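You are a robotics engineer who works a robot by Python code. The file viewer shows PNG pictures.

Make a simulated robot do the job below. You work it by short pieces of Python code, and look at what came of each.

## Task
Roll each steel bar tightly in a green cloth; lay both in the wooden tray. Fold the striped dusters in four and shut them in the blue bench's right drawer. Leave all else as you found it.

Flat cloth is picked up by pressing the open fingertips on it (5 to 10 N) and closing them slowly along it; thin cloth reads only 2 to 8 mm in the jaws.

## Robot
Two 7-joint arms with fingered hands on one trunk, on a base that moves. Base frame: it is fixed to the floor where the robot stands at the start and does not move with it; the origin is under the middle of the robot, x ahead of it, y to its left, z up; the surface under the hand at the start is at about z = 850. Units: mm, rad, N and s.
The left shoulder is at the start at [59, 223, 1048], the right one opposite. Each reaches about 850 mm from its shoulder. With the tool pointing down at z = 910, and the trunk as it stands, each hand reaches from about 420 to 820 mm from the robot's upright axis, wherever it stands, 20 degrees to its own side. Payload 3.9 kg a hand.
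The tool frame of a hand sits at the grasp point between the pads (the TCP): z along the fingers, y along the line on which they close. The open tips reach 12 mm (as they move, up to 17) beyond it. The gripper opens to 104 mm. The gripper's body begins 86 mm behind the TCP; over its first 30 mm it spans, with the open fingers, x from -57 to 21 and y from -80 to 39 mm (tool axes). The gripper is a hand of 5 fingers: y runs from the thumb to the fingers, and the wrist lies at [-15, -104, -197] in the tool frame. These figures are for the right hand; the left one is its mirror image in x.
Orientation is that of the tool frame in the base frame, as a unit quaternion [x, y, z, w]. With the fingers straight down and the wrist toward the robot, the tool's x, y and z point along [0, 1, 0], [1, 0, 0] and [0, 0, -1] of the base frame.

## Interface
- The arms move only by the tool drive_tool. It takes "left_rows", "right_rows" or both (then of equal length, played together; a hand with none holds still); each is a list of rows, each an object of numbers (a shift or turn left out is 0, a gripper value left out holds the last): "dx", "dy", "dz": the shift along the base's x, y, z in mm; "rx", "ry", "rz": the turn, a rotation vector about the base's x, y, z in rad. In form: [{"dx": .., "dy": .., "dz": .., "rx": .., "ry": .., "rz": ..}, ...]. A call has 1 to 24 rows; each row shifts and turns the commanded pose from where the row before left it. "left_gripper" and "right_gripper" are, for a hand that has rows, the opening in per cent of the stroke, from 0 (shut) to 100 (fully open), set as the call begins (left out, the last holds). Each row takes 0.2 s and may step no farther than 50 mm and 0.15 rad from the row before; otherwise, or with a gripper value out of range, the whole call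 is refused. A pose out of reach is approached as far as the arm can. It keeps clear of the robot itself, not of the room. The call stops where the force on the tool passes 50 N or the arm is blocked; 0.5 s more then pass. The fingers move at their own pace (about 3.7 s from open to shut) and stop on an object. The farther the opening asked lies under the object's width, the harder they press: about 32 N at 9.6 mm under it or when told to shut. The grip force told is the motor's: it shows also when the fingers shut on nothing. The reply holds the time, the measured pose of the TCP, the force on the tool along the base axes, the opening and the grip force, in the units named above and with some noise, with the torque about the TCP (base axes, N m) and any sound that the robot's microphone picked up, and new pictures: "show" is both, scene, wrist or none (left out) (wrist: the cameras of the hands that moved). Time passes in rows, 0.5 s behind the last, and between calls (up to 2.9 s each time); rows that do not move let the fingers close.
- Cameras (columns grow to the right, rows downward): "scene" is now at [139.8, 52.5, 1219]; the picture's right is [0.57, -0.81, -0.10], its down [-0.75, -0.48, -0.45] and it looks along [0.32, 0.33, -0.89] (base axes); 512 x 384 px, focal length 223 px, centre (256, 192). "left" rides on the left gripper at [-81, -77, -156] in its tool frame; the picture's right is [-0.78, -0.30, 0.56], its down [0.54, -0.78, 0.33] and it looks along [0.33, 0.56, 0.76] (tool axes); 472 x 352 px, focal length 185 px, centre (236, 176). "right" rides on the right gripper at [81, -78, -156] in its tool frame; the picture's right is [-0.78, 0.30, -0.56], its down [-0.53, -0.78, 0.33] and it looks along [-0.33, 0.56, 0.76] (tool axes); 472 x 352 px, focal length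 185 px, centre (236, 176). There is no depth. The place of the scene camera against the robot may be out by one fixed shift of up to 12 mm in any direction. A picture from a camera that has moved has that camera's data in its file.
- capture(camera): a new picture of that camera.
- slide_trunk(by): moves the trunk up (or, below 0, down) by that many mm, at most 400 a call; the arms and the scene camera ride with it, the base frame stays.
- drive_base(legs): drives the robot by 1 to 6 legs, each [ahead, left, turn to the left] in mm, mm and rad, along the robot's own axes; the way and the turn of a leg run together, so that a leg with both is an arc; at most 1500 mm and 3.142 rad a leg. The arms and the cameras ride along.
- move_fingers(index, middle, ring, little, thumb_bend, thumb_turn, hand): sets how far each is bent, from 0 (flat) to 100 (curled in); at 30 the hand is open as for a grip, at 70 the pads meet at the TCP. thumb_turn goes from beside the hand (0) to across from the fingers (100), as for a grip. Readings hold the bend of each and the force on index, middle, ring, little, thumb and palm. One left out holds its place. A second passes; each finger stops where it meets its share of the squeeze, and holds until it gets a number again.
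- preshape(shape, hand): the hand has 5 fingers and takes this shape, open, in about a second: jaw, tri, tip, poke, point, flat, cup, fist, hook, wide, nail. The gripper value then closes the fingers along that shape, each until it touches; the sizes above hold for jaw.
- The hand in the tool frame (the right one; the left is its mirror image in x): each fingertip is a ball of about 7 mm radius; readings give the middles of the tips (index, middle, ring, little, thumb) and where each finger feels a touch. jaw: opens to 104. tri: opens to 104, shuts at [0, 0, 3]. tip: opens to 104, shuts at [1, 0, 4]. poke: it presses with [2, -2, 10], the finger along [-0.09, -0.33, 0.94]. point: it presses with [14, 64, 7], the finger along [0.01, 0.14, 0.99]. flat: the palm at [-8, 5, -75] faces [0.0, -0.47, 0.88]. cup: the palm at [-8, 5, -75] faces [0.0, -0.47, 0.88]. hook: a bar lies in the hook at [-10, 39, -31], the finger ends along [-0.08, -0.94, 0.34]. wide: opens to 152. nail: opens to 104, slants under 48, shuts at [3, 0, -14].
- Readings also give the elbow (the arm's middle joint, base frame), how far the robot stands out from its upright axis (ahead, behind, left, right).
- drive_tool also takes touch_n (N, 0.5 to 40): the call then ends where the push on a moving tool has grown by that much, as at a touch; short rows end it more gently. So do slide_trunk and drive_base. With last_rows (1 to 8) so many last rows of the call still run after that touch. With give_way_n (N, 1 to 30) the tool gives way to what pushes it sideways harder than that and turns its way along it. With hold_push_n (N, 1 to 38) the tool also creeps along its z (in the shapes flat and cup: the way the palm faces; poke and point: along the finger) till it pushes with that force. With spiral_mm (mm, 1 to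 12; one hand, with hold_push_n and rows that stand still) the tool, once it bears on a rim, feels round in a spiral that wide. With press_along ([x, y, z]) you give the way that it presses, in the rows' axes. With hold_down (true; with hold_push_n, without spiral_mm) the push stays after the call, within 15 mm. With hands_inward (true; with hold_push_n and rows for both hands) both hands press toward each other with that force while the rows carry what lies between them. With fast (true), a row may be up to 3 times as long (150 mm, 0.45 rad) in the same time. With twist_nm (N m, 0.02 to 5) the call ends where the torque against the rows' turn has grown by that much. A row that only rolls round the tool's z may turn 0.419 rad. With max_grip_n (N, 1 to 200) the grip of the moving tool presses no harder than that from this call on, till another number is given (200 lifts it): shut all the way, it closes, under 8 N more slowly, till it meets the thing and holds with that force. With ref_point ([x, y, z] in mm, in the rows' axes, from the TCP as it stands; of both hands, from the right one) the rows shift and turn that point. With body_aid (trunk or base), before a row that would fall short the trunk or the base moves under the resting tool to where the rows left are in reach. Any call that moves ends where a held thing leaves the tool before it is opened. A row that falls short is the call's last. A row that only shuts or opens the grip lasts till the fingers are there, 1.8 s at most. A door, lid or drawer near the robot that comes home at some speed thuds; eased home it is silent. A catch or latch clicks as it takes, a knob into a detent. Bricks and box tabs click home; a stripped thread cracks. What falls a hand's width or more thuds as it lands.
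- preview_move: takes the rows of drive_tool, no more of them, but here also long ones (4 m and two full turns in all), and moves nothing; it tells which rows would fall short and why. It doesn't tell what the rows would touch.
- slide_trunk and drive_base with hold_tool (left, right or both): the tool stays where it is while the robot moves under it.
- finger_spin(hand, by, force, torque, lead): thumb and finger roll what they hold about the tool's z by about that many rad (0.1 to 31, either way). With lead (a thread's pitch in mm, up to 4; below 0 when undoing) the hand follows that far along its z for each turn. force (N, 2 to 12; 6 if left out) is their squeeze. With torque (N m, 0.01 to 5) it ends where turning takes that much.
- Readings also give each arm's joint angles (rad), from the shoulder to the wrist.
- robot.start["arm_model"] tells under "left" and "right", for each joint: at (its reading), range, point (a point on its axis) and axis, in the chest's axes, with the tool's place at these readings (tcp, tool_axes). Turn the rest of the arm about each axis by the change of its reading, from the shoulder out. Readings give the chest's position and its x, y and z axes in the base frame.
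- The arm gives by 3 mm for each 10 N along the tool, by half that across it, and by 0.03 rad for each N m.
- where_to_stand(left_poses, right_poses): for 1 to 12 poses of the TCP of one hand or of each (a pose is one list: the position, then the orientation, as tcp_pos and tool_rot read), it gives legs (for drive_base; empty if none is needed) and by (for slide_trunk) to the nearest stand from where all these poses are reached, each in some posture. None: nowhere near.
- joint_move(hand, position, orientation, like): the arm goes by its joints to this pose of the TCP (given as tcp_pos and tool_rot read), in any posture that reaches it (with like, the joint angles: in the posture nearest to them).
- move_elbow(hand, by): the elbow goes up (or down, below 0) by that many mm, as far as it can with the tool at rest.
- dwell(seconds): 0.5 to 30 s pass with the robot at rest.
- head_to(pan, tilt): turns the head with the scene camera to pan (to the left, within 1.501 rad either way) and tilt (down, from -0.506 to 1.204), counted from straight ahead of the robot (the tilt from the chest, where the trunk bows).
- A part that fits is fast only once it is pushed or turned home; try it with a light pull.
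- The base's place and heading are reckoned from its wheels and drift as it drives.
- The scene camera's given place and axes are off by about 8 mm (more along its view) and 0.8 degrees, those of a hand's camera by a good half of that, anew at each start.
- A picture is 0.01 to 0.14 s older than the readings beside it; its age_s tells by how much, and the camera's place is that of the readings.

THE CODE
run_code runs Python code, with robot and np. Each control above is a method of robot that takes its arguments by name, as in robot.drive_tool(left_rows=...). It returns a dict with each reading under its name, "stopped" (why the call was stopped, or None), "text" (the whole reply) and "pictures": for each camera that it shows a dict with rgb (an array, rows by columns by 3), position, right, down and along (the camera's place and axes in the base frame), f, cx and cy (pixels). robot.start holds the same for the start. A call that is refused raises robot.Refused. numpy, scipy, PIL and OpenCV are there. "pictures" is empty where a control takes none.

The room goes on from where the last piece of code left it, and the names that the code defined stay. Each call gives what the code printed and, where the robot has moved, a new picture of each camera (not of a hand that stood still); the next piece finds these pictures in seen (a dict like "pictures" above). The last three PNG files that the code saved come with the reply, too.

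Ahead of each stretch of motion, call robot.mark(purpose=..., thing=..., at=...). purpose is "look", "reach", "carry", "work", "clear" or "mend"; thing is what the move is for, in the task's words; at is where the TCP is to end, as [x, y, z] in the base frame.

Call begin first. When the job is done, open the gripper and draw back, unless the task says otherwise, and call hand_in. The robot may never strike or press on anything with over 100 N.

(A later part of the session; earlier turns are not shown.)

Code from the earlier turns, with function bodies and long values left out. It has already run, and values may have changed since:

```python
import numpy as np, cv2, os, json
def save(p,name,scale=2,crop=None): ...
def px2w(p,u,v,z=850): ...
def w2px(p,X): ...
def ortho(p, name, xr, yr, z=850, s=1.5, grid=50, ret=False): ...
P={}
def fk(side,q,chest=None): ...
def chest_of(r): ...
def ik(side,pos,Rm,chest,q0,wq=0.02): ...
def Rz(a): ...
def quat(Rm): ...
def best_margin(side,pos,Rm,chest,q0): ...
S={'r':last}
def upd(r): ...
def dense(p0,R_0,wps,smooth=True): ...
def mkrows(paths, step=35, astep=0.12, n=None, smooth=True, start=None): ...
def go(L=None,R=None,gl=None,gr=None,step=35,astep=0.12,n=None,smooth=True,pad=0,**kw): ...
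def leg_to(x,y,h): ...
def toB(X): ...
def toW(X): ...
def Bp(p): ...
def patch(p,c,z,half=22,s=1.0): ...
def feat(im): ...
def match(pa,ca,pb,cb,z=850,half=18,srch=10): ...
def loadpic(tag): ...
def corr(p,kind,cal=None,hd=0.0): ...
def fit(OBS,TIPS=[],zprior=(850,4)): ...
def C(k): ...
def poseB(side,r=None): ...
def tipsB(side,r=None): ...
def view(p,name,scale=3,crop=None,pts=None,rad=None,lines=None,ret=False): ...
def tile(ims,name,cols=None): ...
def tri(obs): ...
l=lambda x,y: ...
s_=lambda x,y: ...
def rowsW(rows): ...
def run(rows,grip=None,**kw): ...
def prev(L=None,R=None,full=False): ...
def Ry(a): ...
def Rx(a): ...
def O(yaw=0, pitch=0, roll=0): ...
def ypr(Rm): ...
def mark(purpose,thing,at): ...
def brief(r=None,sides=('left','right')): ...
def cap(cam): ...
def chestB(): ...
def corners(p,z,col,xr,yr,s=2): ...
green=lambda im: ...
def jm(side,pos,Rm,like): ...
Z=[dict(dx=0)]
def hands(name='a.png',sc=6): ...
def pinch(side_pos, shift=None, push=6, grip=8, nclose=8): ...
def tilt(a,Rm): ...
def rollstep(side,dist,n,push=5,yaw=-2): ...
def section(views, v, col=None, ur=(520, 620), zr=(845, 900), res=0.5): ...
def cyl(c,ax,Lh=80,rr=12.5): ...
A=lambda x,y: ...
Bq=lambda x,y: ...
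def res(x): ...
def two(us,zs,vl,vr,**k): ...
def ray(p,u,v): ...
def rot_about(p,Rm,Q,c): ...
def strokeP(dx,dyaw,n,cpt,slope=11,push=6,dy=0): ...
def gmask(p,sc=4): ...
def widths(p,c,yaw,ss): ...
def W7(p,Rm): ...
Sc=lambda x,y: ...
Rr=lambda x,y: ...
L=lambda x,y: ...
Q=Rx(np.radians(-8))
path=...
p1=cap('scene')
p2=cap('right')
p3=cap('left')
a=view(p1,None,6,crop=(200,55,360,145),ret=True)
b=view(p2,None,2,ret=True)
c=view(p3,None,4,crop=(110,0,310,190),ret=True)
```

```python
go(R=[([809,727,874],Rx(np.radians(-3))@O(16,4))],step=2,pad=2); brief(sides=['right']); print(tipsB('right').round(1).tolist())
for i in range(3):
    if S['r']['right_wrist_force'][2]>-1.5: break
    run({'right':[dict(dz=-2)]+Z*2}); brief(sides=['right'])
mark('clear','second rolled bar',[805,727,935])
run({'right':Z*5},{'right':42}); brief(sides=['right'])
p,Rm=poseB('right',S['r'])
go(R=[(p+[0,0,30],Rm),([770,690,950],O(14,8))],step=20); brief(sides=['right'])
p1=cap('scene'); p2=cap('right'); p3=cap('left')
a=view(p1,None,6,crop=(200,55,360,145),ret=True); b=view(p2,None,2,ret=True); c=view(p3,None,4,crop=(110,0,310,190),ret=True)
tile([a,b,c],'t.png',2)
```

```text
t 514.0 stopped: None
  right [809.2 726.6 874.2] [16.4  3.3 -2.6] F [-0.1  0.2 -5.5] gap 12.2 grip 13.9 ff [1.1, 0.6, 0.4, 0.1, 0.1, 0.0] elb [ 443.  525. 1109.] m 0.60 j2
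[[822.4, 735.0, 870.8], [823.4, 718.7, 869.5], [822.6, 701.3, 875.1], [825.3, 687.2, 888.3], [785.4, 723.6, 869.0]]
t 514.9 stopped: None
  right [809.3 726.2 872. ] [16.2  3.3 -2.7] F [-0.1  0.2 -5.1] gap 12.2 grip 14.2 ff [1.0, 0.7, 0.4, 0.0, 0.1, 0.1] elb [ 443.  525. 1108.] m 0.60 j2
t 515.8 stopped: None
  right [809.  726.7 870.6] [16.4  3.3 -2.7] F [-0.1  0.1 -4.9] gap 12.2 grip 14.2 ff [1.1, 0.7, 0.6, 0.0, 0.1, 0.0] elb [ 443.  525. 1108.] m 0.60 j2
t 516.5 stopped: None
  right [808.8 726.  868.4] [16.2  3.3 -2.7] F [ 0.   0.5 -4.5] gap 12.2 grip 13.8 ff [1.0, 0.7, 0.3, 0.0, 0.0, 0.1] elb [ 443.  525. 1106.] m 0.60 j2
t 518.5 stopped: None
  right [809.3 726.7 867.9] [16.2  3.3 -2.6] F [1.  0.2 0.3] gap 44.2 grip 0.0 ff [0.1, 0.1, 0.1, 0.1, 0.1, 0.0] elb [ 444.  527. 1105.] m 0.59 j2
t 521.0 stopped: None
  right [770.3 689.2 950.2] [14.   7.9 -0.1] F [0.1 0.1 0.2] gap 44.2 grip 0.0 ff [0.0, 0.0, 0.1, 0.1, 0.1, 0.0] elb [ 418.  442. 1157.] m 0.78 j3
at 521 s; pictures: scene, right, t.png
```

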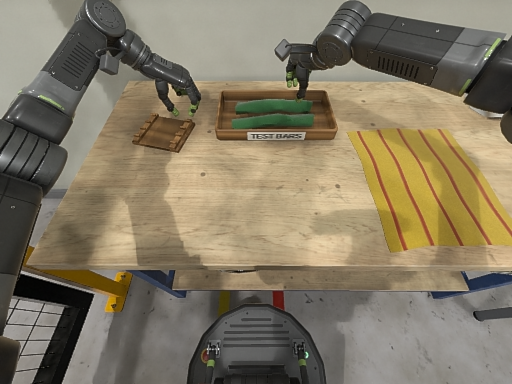

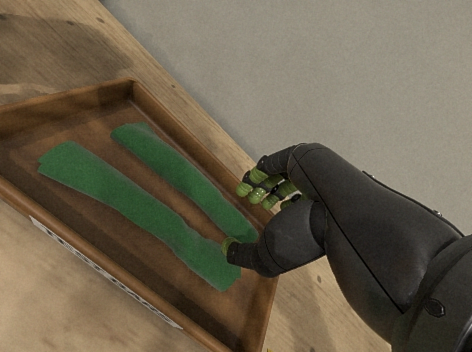

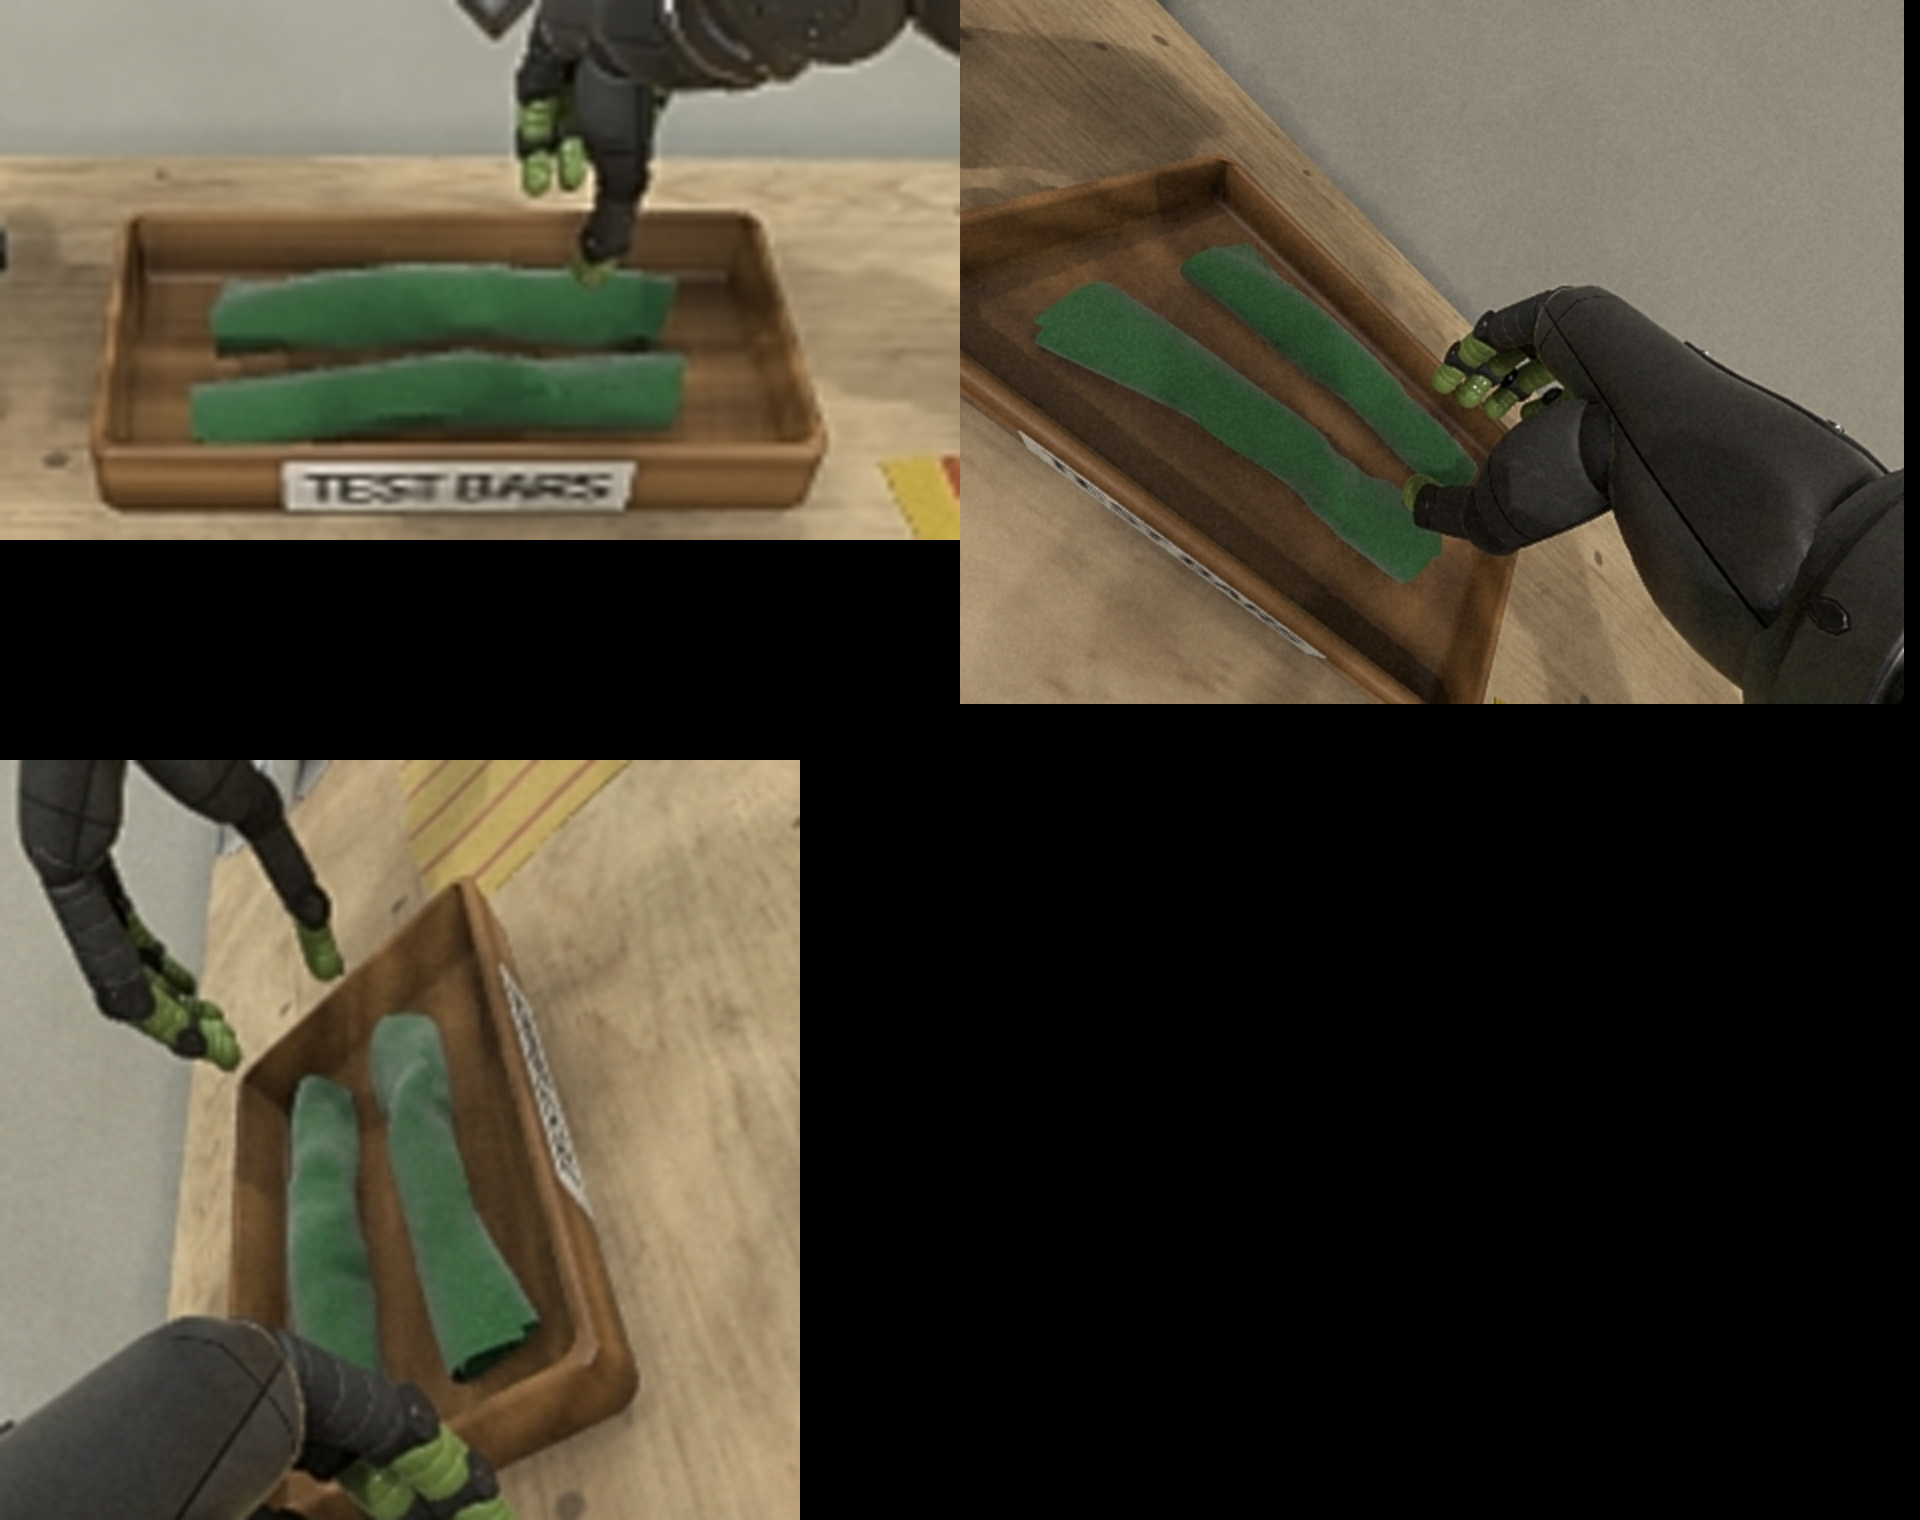

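```python
ss=range(-110,111,20)
for n,p in (('right',p2),('left',p3)): print('roll2',n,widths(p,[812,738,871],0,ss)); print('roll1',n,widths(p,[745,738,871],2,ss))
ortho(p2,'o2.png',(670,890),(560,920),z=871,s=3,grid=0)
ortho(p1,'o1.png',(300,1000),(100,1250),z=851,s=1.4,grid=50)
```

```text
roll2 right [(30, 3), (60, -10), (36, 2), (34, 2), (35, 4), (36, 5), (38, 4), (39, 3), (39, 1), (37, 0), (38, -1), (38, -2)]
roll1 right [(35, 0), (40, 2), (40, 2), (33, 1), (30, 1), (32, 3), (34, 2), (33, 0), (32, -1), (36, -3), (38, -6), (40, -9)]
roll2 left [(35, 3), (38, 3), (36, 4), (33, 4), (34, 6), (35, 6), (37, 5), (39, 4), (38, 2), (37, 2), None, None]
roll1 left [(34, 2), (38, 4), (37, 3), (36, 3), (31, 4), (32, 4), (31, 3), (31, 2), (31, 1), (35, -2), (38, -5), (42, -8)]
at 521 s; pictures: o2.png, o1.png
```

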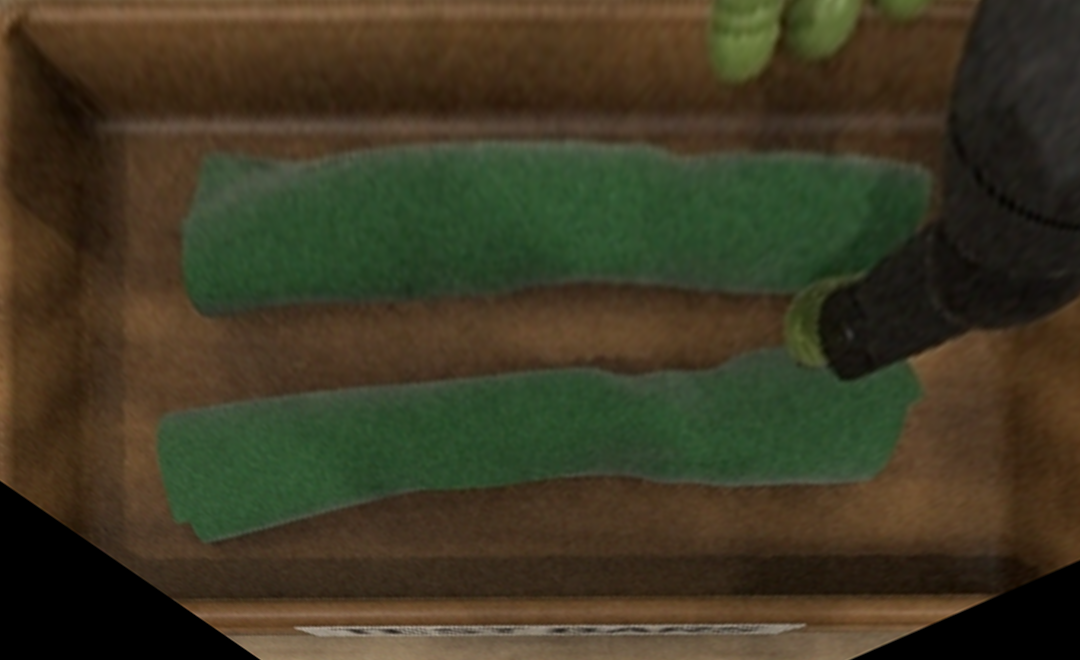

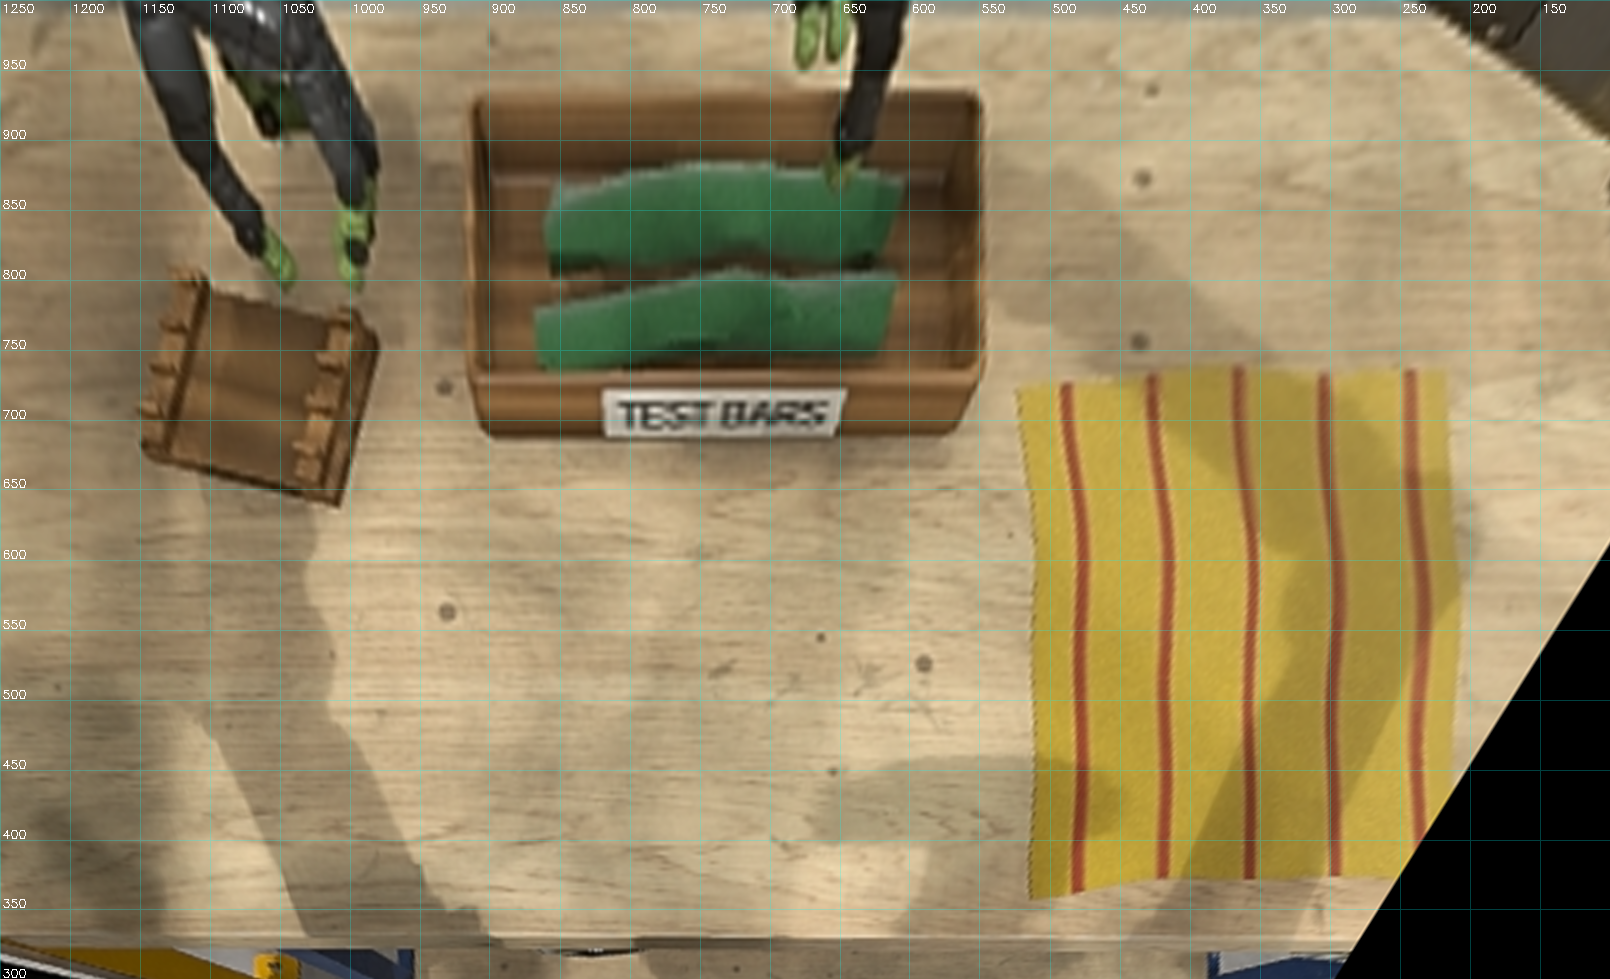

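```python
mark('reach','yellow striped duster',[385,490,900])
w=toW([-30,365,0]); lg=leg_to(w[0],w[1],0.217); print(lg)
upd(robot.drive_base(legs=[lg])); brief(); print(toB([*S['r']['robot x, y, heading'][:2],0]),S['r']['robot x, y, heading'])
ps=cap('scene'); pr=cap('right'); pl=cap('left'); P['d0s'],P['d0r'],P['d0l']=ps,pr,pl
view(ps,'s.png',3)
ortho(ps,'o1.png',(250,1000),(-260,700),z=851,s=1.6,grid=50)
```

```text
[-110.9528831287372, -424.2238721939182, -0.007000000000000006]
t 524.2 stopped: None
  left [608.2 571.7 924.2] [-80.1  -0.   -0.1] F [ 0.6 -0.2 -0.2] gap 23.5 grip 0.1 ff [0.1, 0.1, 0.1, 0.1, 0.1, 0.0] elb [ 309.  723. 1064.] m 0.48 j6
  right [659.3 273.7 950.4] [13.6  7.9 -0.1] F [0.5 0.3 0. ] gap 44.2 grip 0.1 ff [0.0, 0.0, 0.1, 0.0, 0.0, 0.1] elb [ 304.   29. 1157.] m 0.78 j3
[-28.87692565 379.0057693    0.        ] [-109.8, 363.9, 0.218]
at 524 s; pictures: scene, right, left, s.png, o1.png
```

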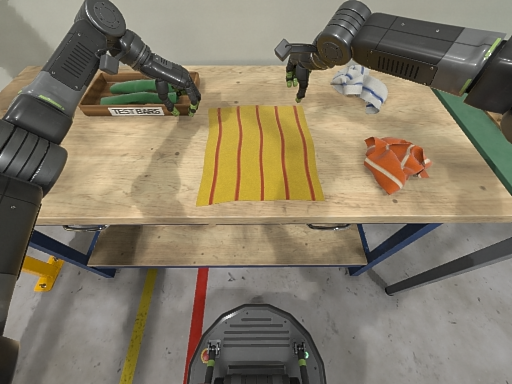

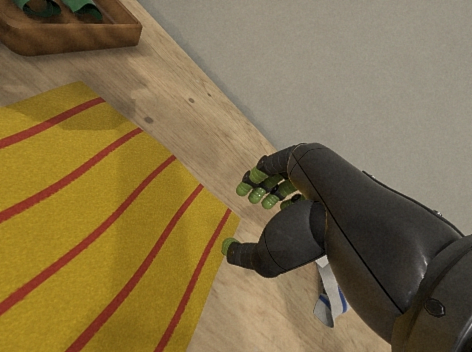

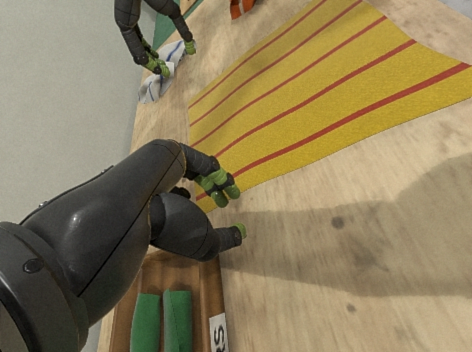

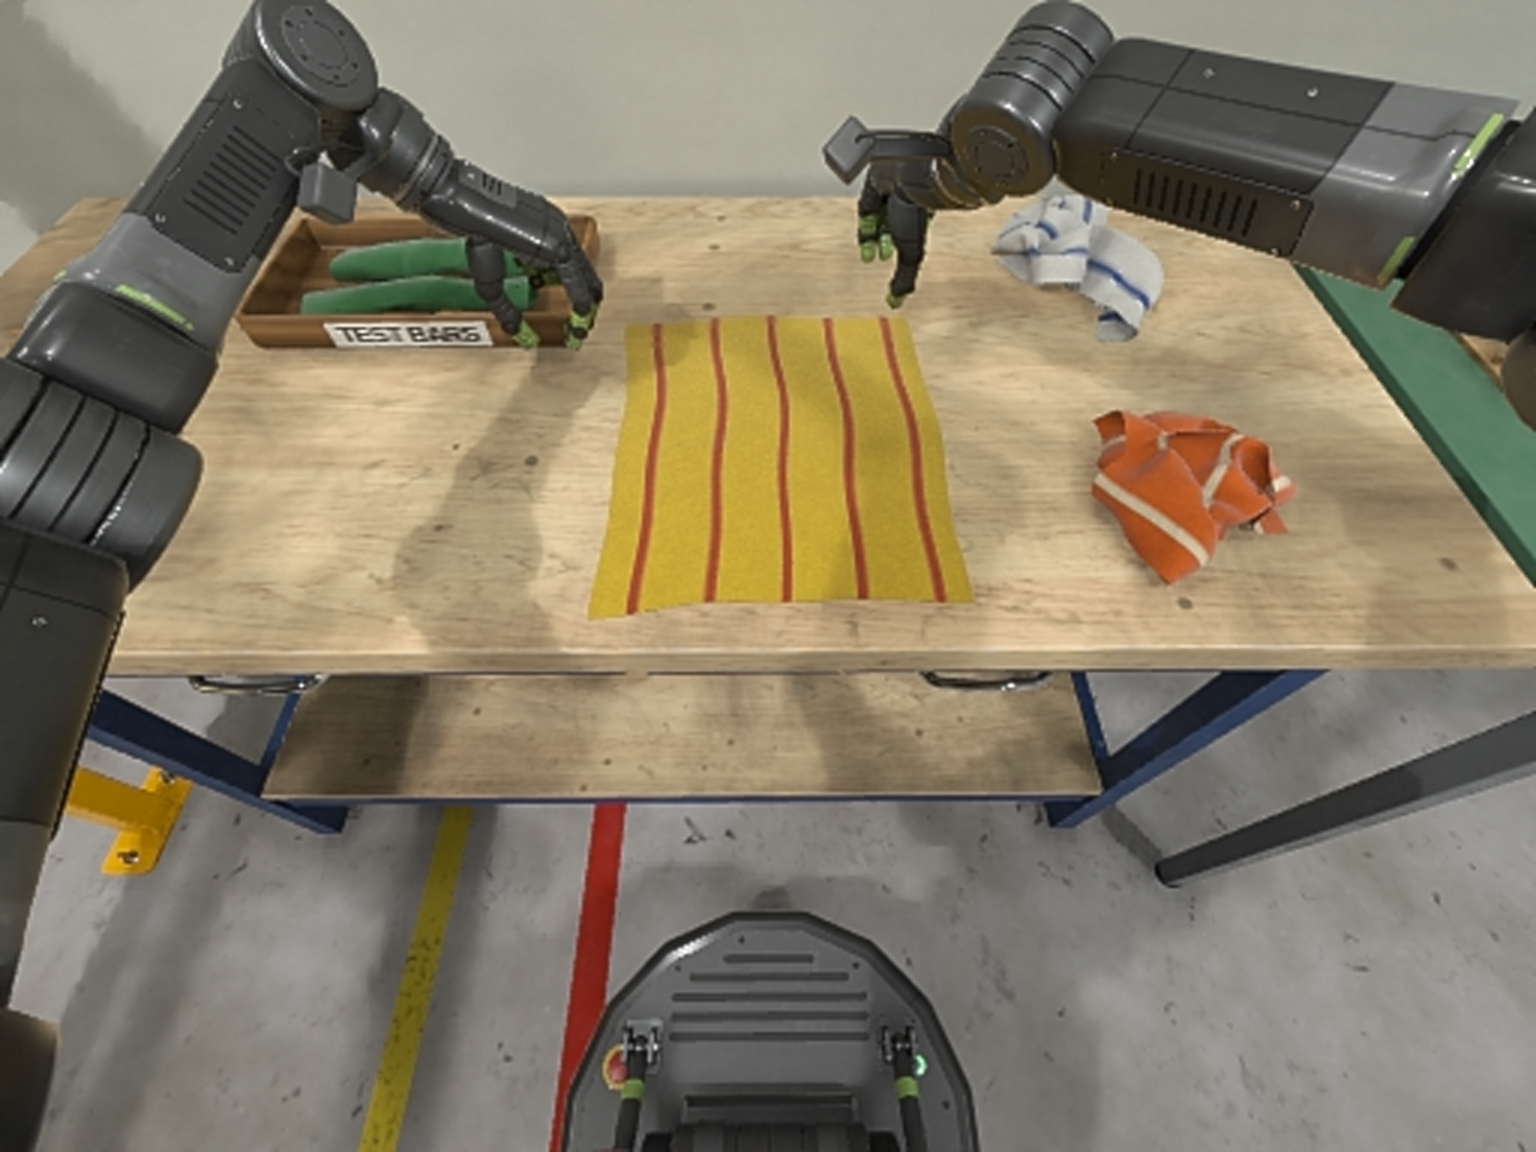

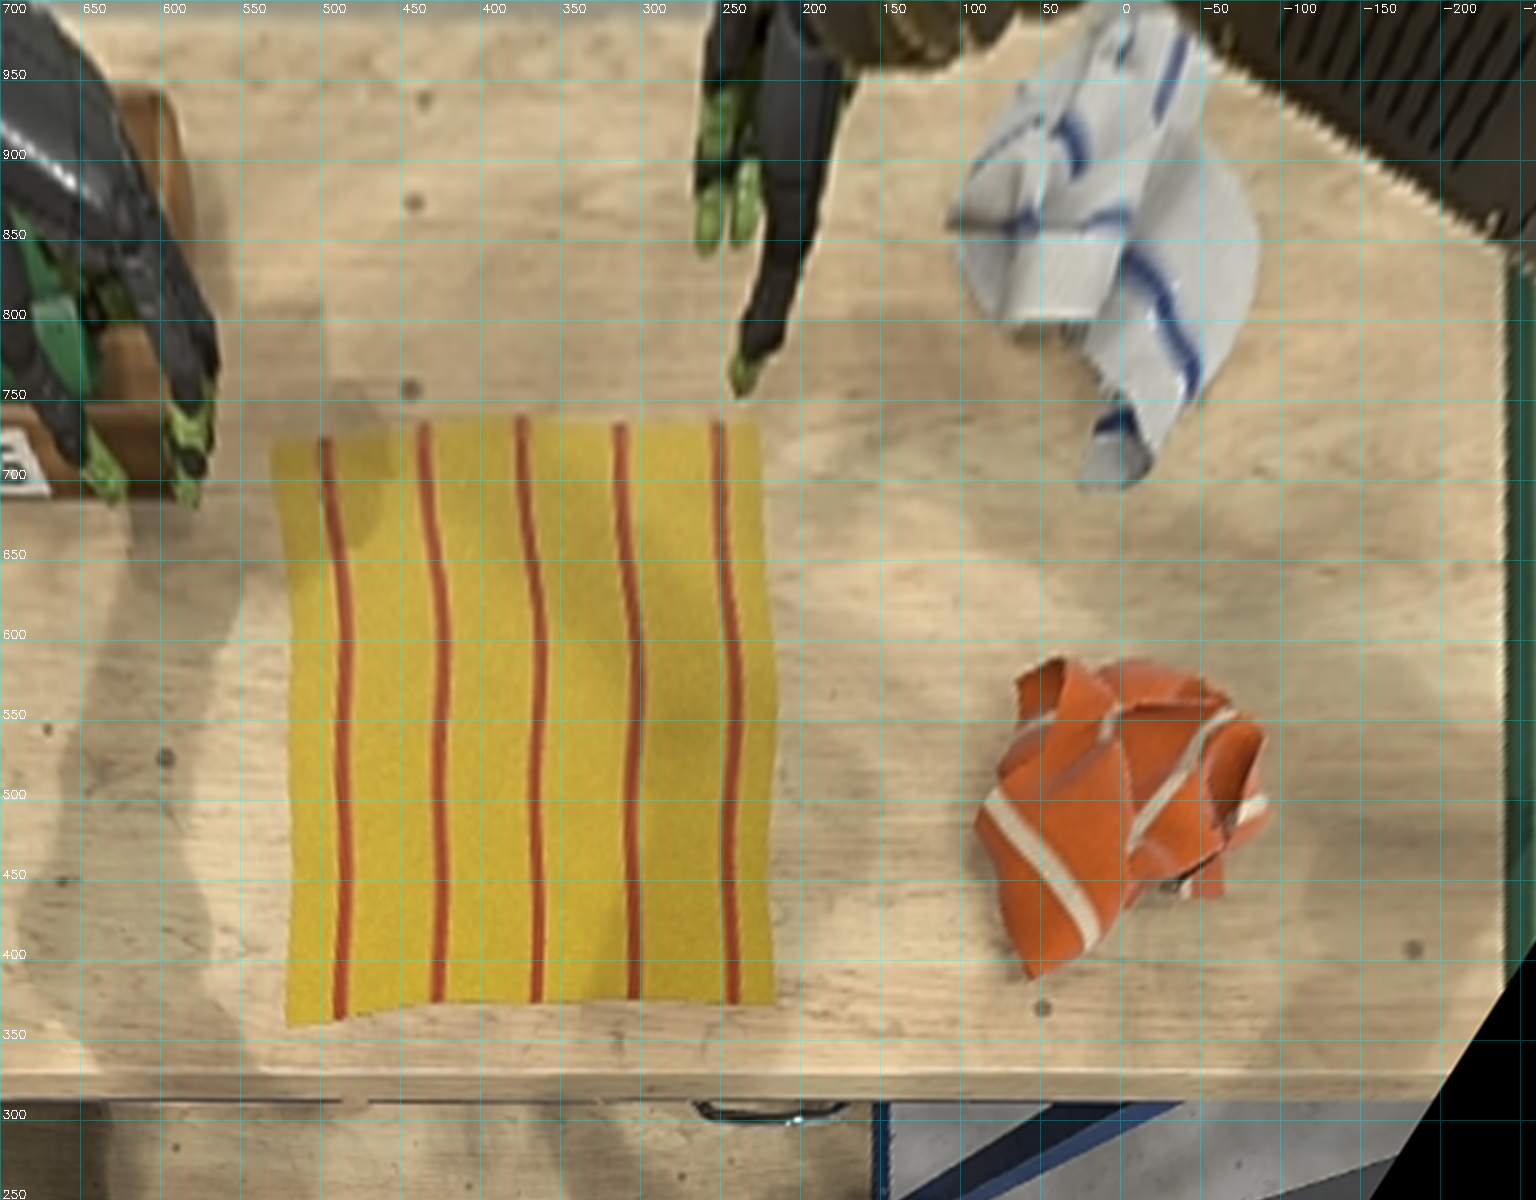

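```python
yellow=lambda im:(im[...,2]<0.52*im[...,0])
cy,Xy=corners(ps,851,yellow,(340,770),(190,560)); print(cy)
print(corners(pl,851,yellow,(340,770),(190,560))[0]); print(corners(pr,851,yellow,(500,770),(190,560))[0])
for side,v,u,yw in (('L',511,704,-10),('R',245,712,10)):
    prev(**{side:[([u,v,890],O(yw,1)),([u,v,862],O(yw,1)),([560,v-5,980],O(yw,8)),([450,v-8,920],O(yw,12)),([420,v-8,868],O(yw,12))]})
print(S['r']['chest position'],S['r']['trunk travel left (down, up)'])
```

```text
{'FL': array([723.8, 527.8]), 'FR': array([735.2, 228.2]), 'NL': array([359.2, 519.8]), 'NR': array([371.8, 216.8])}
{'FL': array([639.8, 522.2]), 'FR': array([732.8, 226.2]), 'NL': array([375.8, 520.8]), 'NR': array([412.8, 214.8])}
{'FL': array([722.2, 532.8]), 'FR': array([733.8, 225.2]), 'NL': array([628.2, 522.2]), 'NR': array([558.8, 213.2])}
PREV: every row is in reach
PREV: every row is in reach
[-110.9, 365.3, 1113.9] [-230.0, 162.0]
at 524 s; pictures: scene
```

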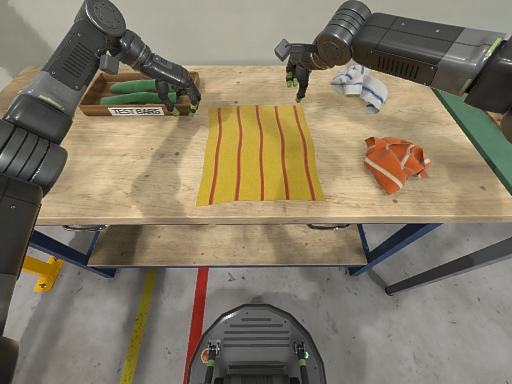

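```python
mark('reach','yellow striped duster',[699,511,862])
upd(robot.preshape(shape='tri',hand='right'))
go(L=[([650,535,915],O(-40,2)),([699,511,885],O(-6,1)),([699,511,872],O(-6,1))],R=[([690,255,915],O(8,4)),([709,246,885],O(4,1)),([709,246,872],O(4,1))],gl=26,gr=26,step=25,pad=2); brief()
print(tipsB('left').round(1)[[0,1,4]].tolist(),tipsB('right').round(1)[[0,1,4]].tolist())
ps=cap('scene'); pl=cap('left'); pr=cap('right')
def orthoT(p,ur,vr,side,s=4,z=851):
    im=ortho(p,None,ur,vr,z=z,s=s,ret=True).copy()
    for sd in side:
        for t in tipsB(sd)[[0,1,4]]: cv2.circle(im,(int((vr[1]-t[1])*s),int((ur[1]-t[0])*s)),int(3*s),(255,0,255),1)
    return im
tile([orthoT(pl,(640,780),(440,580),['left']),orthoT(pr,(640,780),(180,320),['right'])],'t.png')
```

```text
t 528.5 stopped: None
  left [699.  510.5 872.1] [-5.8  1.1  0.1] F [ 0.6 -0.1 -0.3] gap 26.5 grip 0.0 ff [0.0, 0.0, 0.0, 0.0, 0.0, 0.0] elb [ 320.  673. 1043.] m 0.68 j2
  right [708.9 246.  871.7] [4.1 1.2 0.1] F [0.1 0.3 0.1] gap 28.6 grip 0.0 ff [0.0, 0.0, 0.0, 0.0, 0.0, 0.1] elb [ 327.   92. 1107.] m 0.66 j2
[[719.5, 500.9, 869.1], [720.1, 517.5, 869.3], [676.8, 512.2, 867.9]] [[729.2, 255.6, 868.1], [730.6, 238.8, 867.7], [688.6, 244.7, 868.3]]
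at 529 s; pictures: scene, right, left, t.png
```

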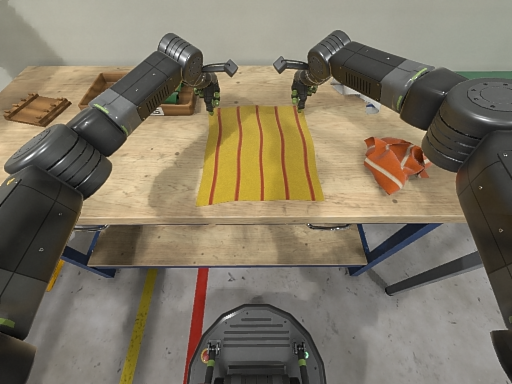

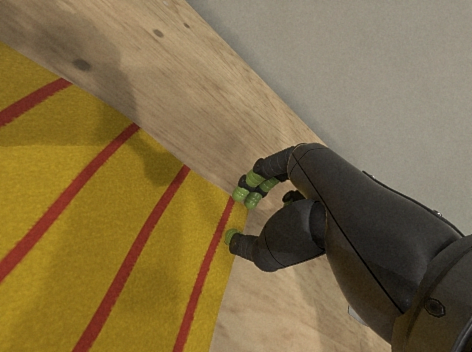

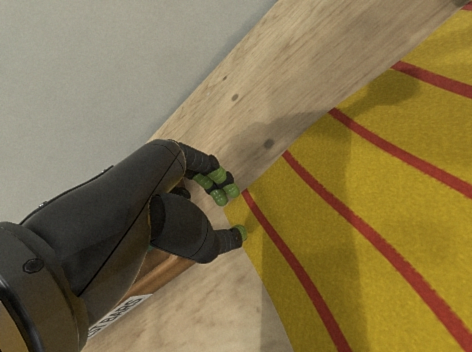

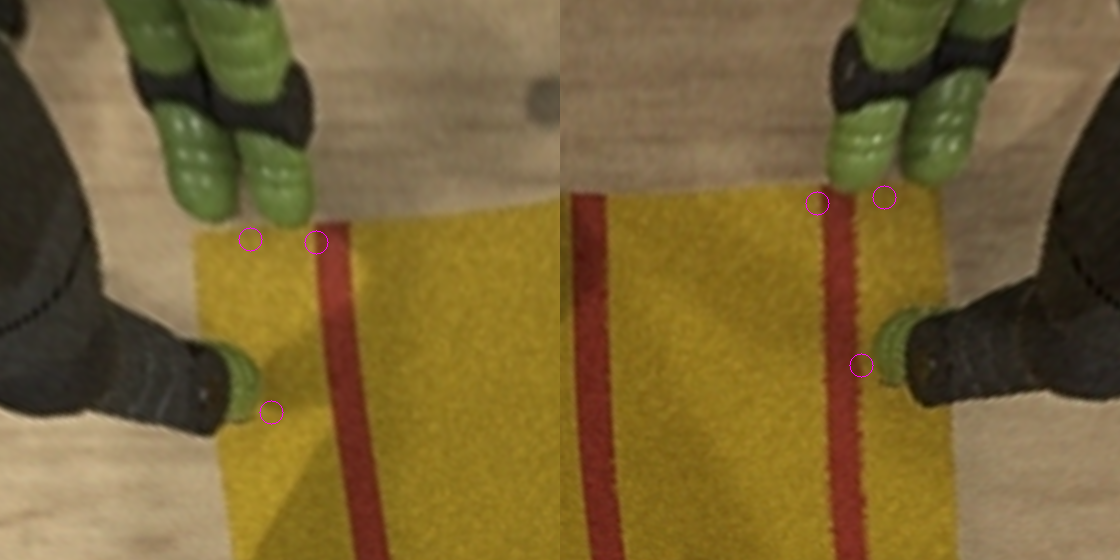

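```python
go(L=[([696,511,864],O(-6,0.2))],R=[([706,246,864],O(4,0.7))],step=8)
mark('work','yellow striped duster',[420,372,868])
pinch({'left':(-11,0),'right':(-11,0)},push=6,grip=11)
pL=poseB('left',S['r'])[0]; pR=poseB('right',S['r'])[0]
go(L=[(pL+[-3,0,14],None),(pL+[-12,0,35],None)],R=[(pR+[-3,0,14],None),(pR+[-12,0,35],None)],step=12); brief()
ps=cap('scene'); pl=cap('left'); pr=cap('right')
tile([view(pl,None,4,crop=(150,130,380,330),ret=True),view(pr,None,4,crop=(92,130,322,330),ret=True),view(ps,None,5,crop=(175,70,345,215),ret=True)],'t3.png',2)
```

```text
t 533.6 stopped: None
  left [685.1 510.8 862.7] [-6.3  0.2 -0.1] F [ 0.9 -0.8  6.2] gap 0.0 grip 11.0 ff [0.0, 0.0, 0.0, 0.1, 0.0, 0.0] elb [ 316.  683. 1034.] m 0.71 j2
  right [695.3 247.1 863.2] [ 4.1  0.8 -0.1] F [0.3 1.4 6.7] gap 0.0 grip 11.0 ff [0.1, 0.0, 0.0, 0.0, 0.0, 0.0] elb [ 325.   80. 1105.] m 0.69 j2
  tips left [[-9.5, 3.3, 4.1], [8.7, 2.8, 4.4], [24.5, -6.0, -59.5], [36.3, -8.6, -67.2], [0.0, -7.4, 3.9]]
  tips right [[9.0, 2.9, 4.1], [-7.5, 6.9, 5.4], [-25.1, -7.2, -61.0], [-35.8, -6.7, -66.7], [-1.2, -8.2, 4.2]]
t 535.0 stopped: None
  left [672.7 511.5 893.8] [-6.3  0.1 -0.1] F [ 0.3 -2.  -0.3] gap 0.0 grip 11.3 ff [0.0, 0.0, 0.0, 0.0, 0.1, 0.0] elb [ 315.  698. 1044.] m 0.75 j2
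  right [683.  246.8 894. ] [ 4.1  0.6 -0.3] F [-0.3  2.1  0.1] gap 0.0 grip 11.3 ff [0.1, 0.0, 0.0, 0.1, 0.0, 0.0] elb [ 320.   63. 1124.] m 0.75 j2
at 535 s; pictures: scene, right, left, t3.png
```

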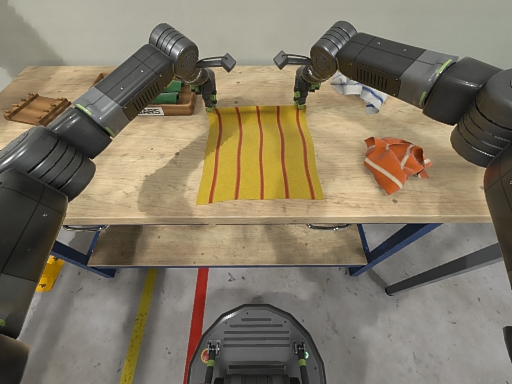

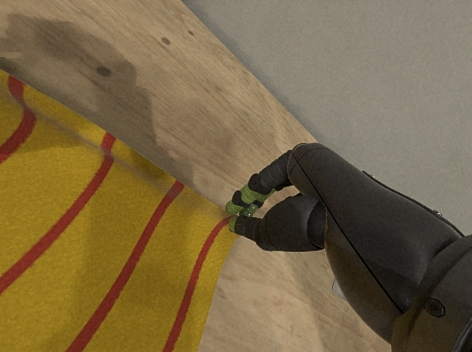

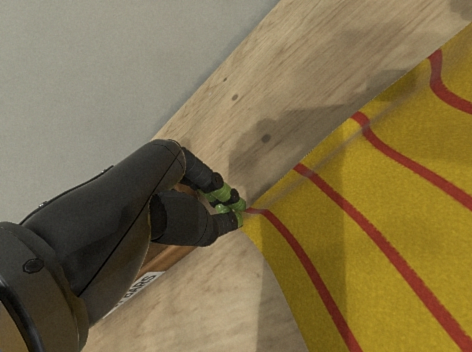

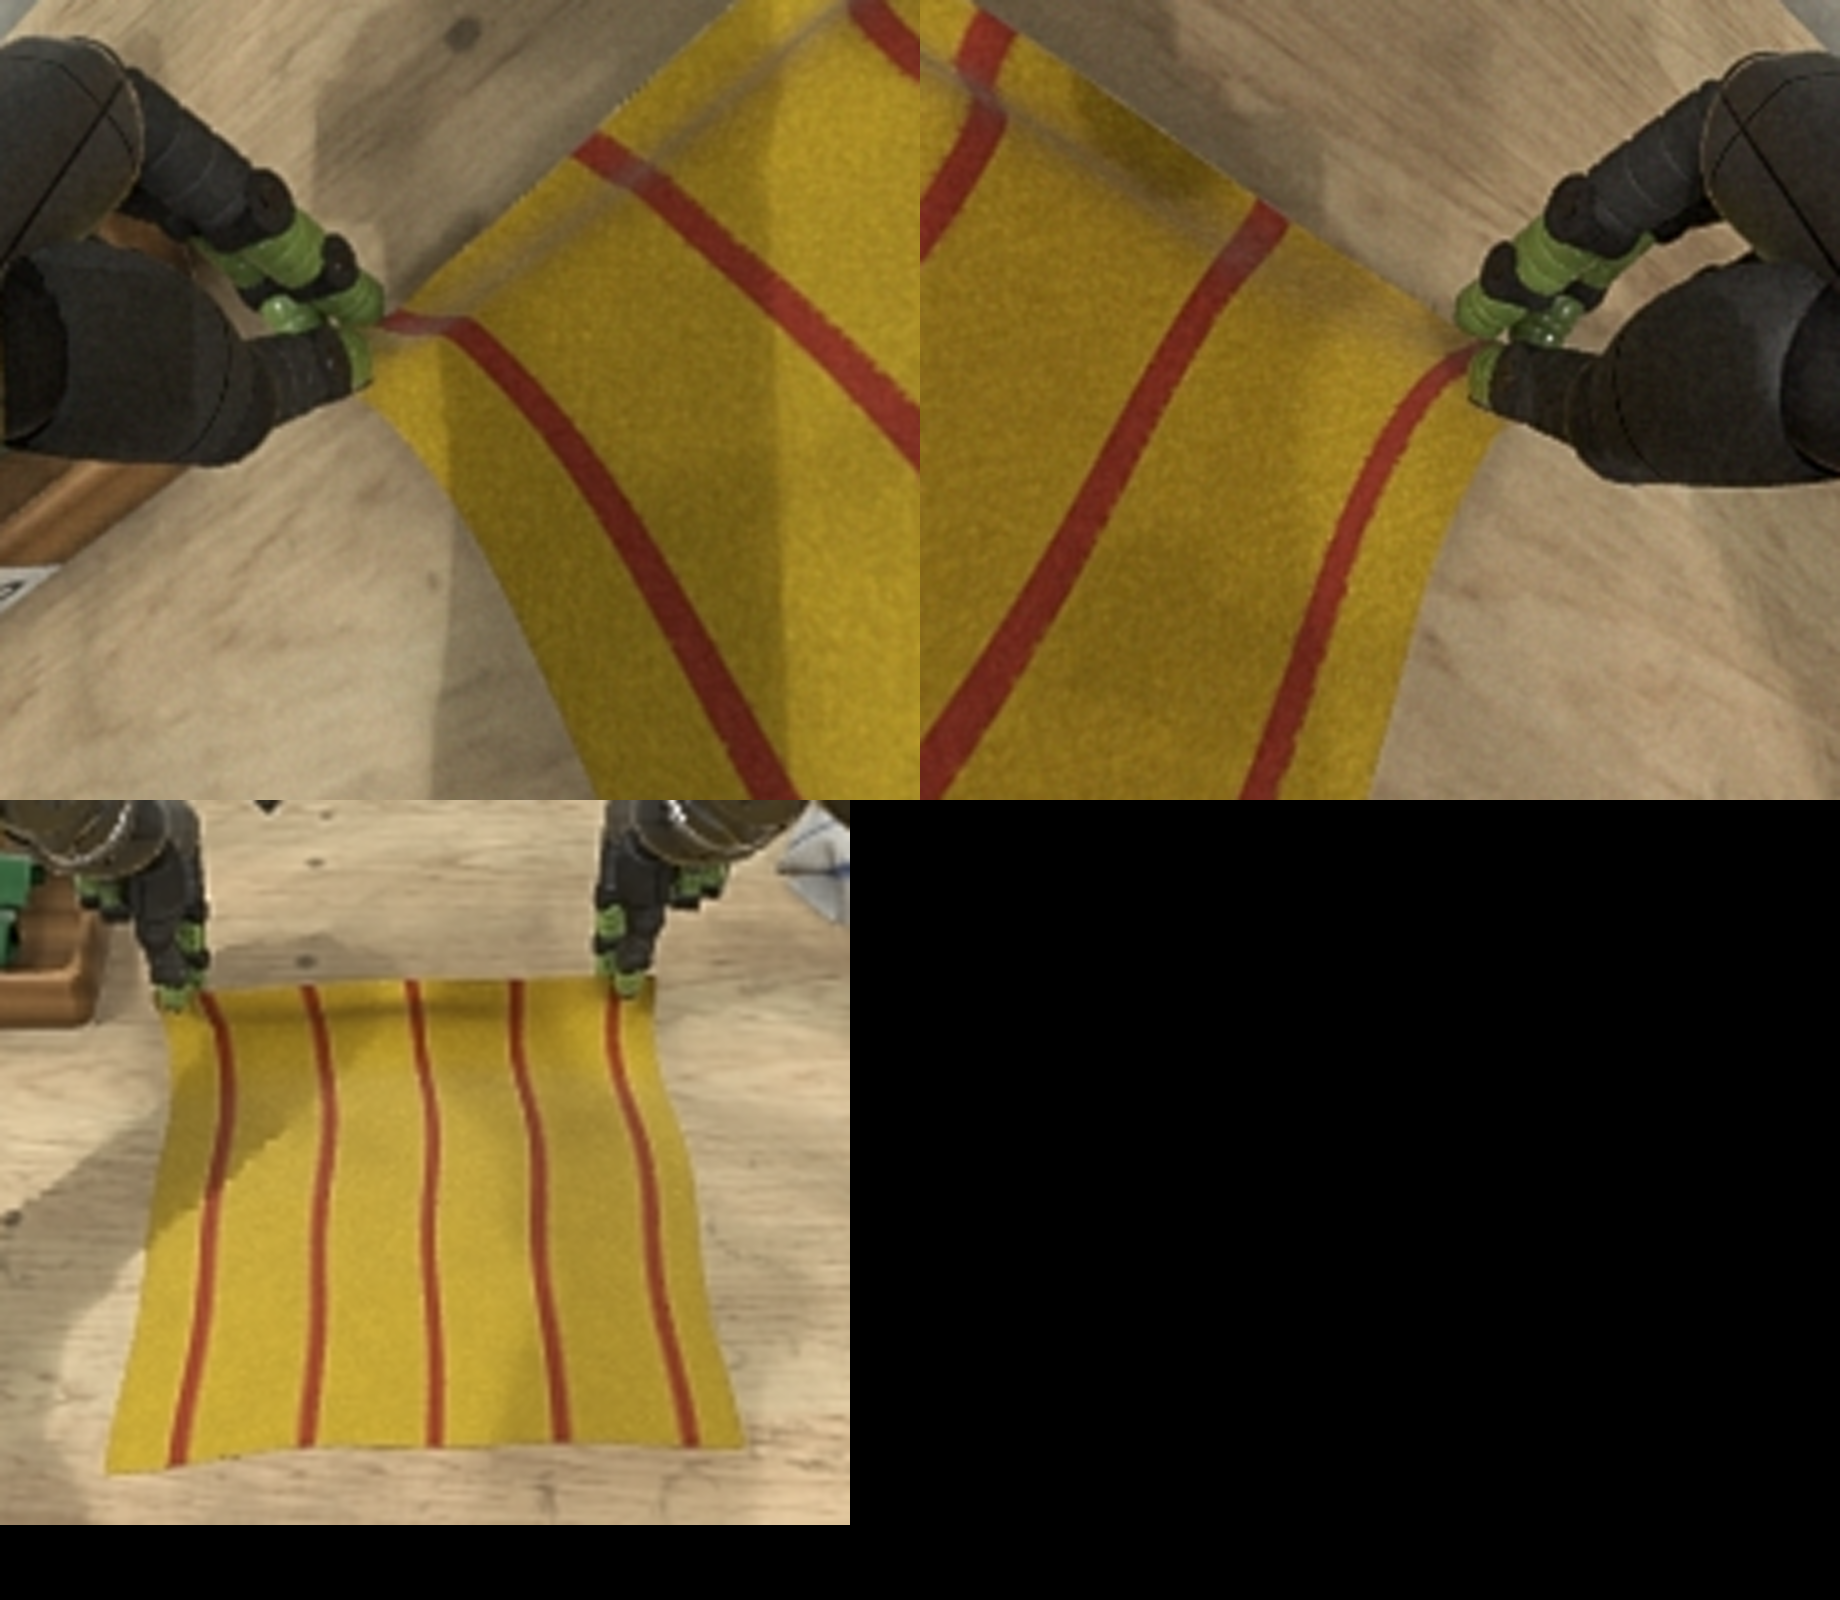

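```python
def arc2(L0,R0,L1,R1,prof,RL=None,RR=None,**k):
    # prof: list of (fraction along, z, pitch)
    Lp=[];Rp=[]
    for f,z,pt in prof:
        a=np.array(L0[:2])*(1-f)+np.array(L1[:2])*f; b=np.array(R0[:2])*(1-f)+np.array(R1[:2])*f
        Lp.append(([a[0],a[1],z],RL(pt) if RL else None)); Rp.append(([b[0],b[1],z],RR(pt) if RR else None))
    return go(L=Lp,R=Rp,**k)
L0,R0=(685,510.5),(695,247.5); L1,R1=(395,501),(405,238)
RL=lambda pt:O(-6,pt); RR=lambda pt:O(4,pt)
arc2(L0,R0,L1,R1,[(0.17,945,3),(0.35,978,6),(0.55,980,9),(0.72,950,12),(0.85,908,14)],RL,RR,step=22); brief()
ps=cap('scene'); pl=cap('left'); pr=cap('right')
tile([view(pl,None,2,ret=True),view(pr,None,2,ret=True),ortho(ps,None,(320,640),(160,600),s=2,ret=True)],'t3.png',2)
```

```text
Traceback (most recent call last):
  File "code135", line 10, in <module>
    arc2(L0,R0,L1,R1,[(0.17,945,3),(0.35,978,6),(0.55,980,9),(0.72,950,12),(0.85,908,14)],RL,RR,step=22); brief()
    ~~~~^^^^^^^^^^^^^^^^^^^^^^^^^^^^^^^^^^^^^^^^^^^^^^^^^^^^^^^^^^^^^^^^^^^^^^^^^^^^^^^^^^^^^^^^^^^^^^^^
  File "code135", line 6, in arc2
    Lp.append(([a[0],a[1],z],RL(pt) if RL else None)); Rp.append(([b[0],b[1],z],RR(pt) if RR else None))
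                             ~~^^^^
  File "code135", line 9, in <lambda>
    RL=lambda pt:O(-6,pt); RR=lambda pt:O(4,pt)
                 ~^^^^^^^
  File "code15", line 37, in O
    return Rz(np.radians(yaw))@Ry(-np.radians(pitch))@Rx(np.radians(roll))@R0
           ~~~~~~~~~~~~~~~~~~~~~~~~~~~~~~~~~~~~~~~~~~~~~~~~~~~~~~~~~~~~~~~^~~
ValueError: matmul: Input operand 1 has a mismatch in its core dimension 0, with gufunc signature (n?,k),(k,m?)->(n?,m?) (size 2 is different from 3)
at 535 s; pictures: none, as the robot has not moved
```

```python
R0=np.array([[0,1,0],[1,0,0],[0,0,-1.]]); brief()
La,Ra=(685,510.5),(695,247.5); Lb,Rb_=(395,501),(405,238)
arc2(La,Ra,Lb,Rb_,[(0.17,945,3),(0.35,978,6),(0.55,980,9),(0.72,950,12),(0.85,908,14)],RL,RR,step=22); brief()
ps=cap('scene'); pl=cap('left'); pr=cap('right')
tile([view(pl,None,2,ret=True),view(pr,None,2,ret=True),ortho(ps,None,(320,640),(160,600),s=2,ret=True)],'t3.png',2)
```

```text
t 535.0 stopped: None
  left [672.7 511.5 893.8] [-6.3  0.1 -0.1] F [ 0.3 -2.  -0.3] gap 0.0 grip 11.3 ff [0.0, 0.0, 0.0, 0.0, 0.1, 0.0] elb [ 315.  698. 1044.] m 0.75 j2
  right [683.  246.8 894. ] [ 4.1  0.6 -0.3] F [-0.3  2.1  0.1] gap 0.0 grip 11.3 ff [0.1, 0.0, 0.0, 0.1, 0.0, 0.0] elb [ 320.   63. 1124.] m 0.75 j2
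t 539.0 stopped: None
  left [438.6 501.7 908.4] [-5.8 13.8  0.3] F [ 0.5 -0.7 -0.4] gap 0.0 grip 10.8 ff [0.1, 0.0, 0.0, 0.0, 0.0, 0.0] elb [ 231.  820. 1006.] m 0.21 j4
  right [448.8 238.8 907.2] [ 3.8 13.9 -0. ] F [0.3 0.5 0.1] gap 0.0 grip 11.1 ff [0.0, 0.0, 0.0, 0.0, 0.1, 0.1] elb [ 236.  -75. 1141.] m 0.24 j4
at 539 s; pictures: scene, right, left, t3.png
```

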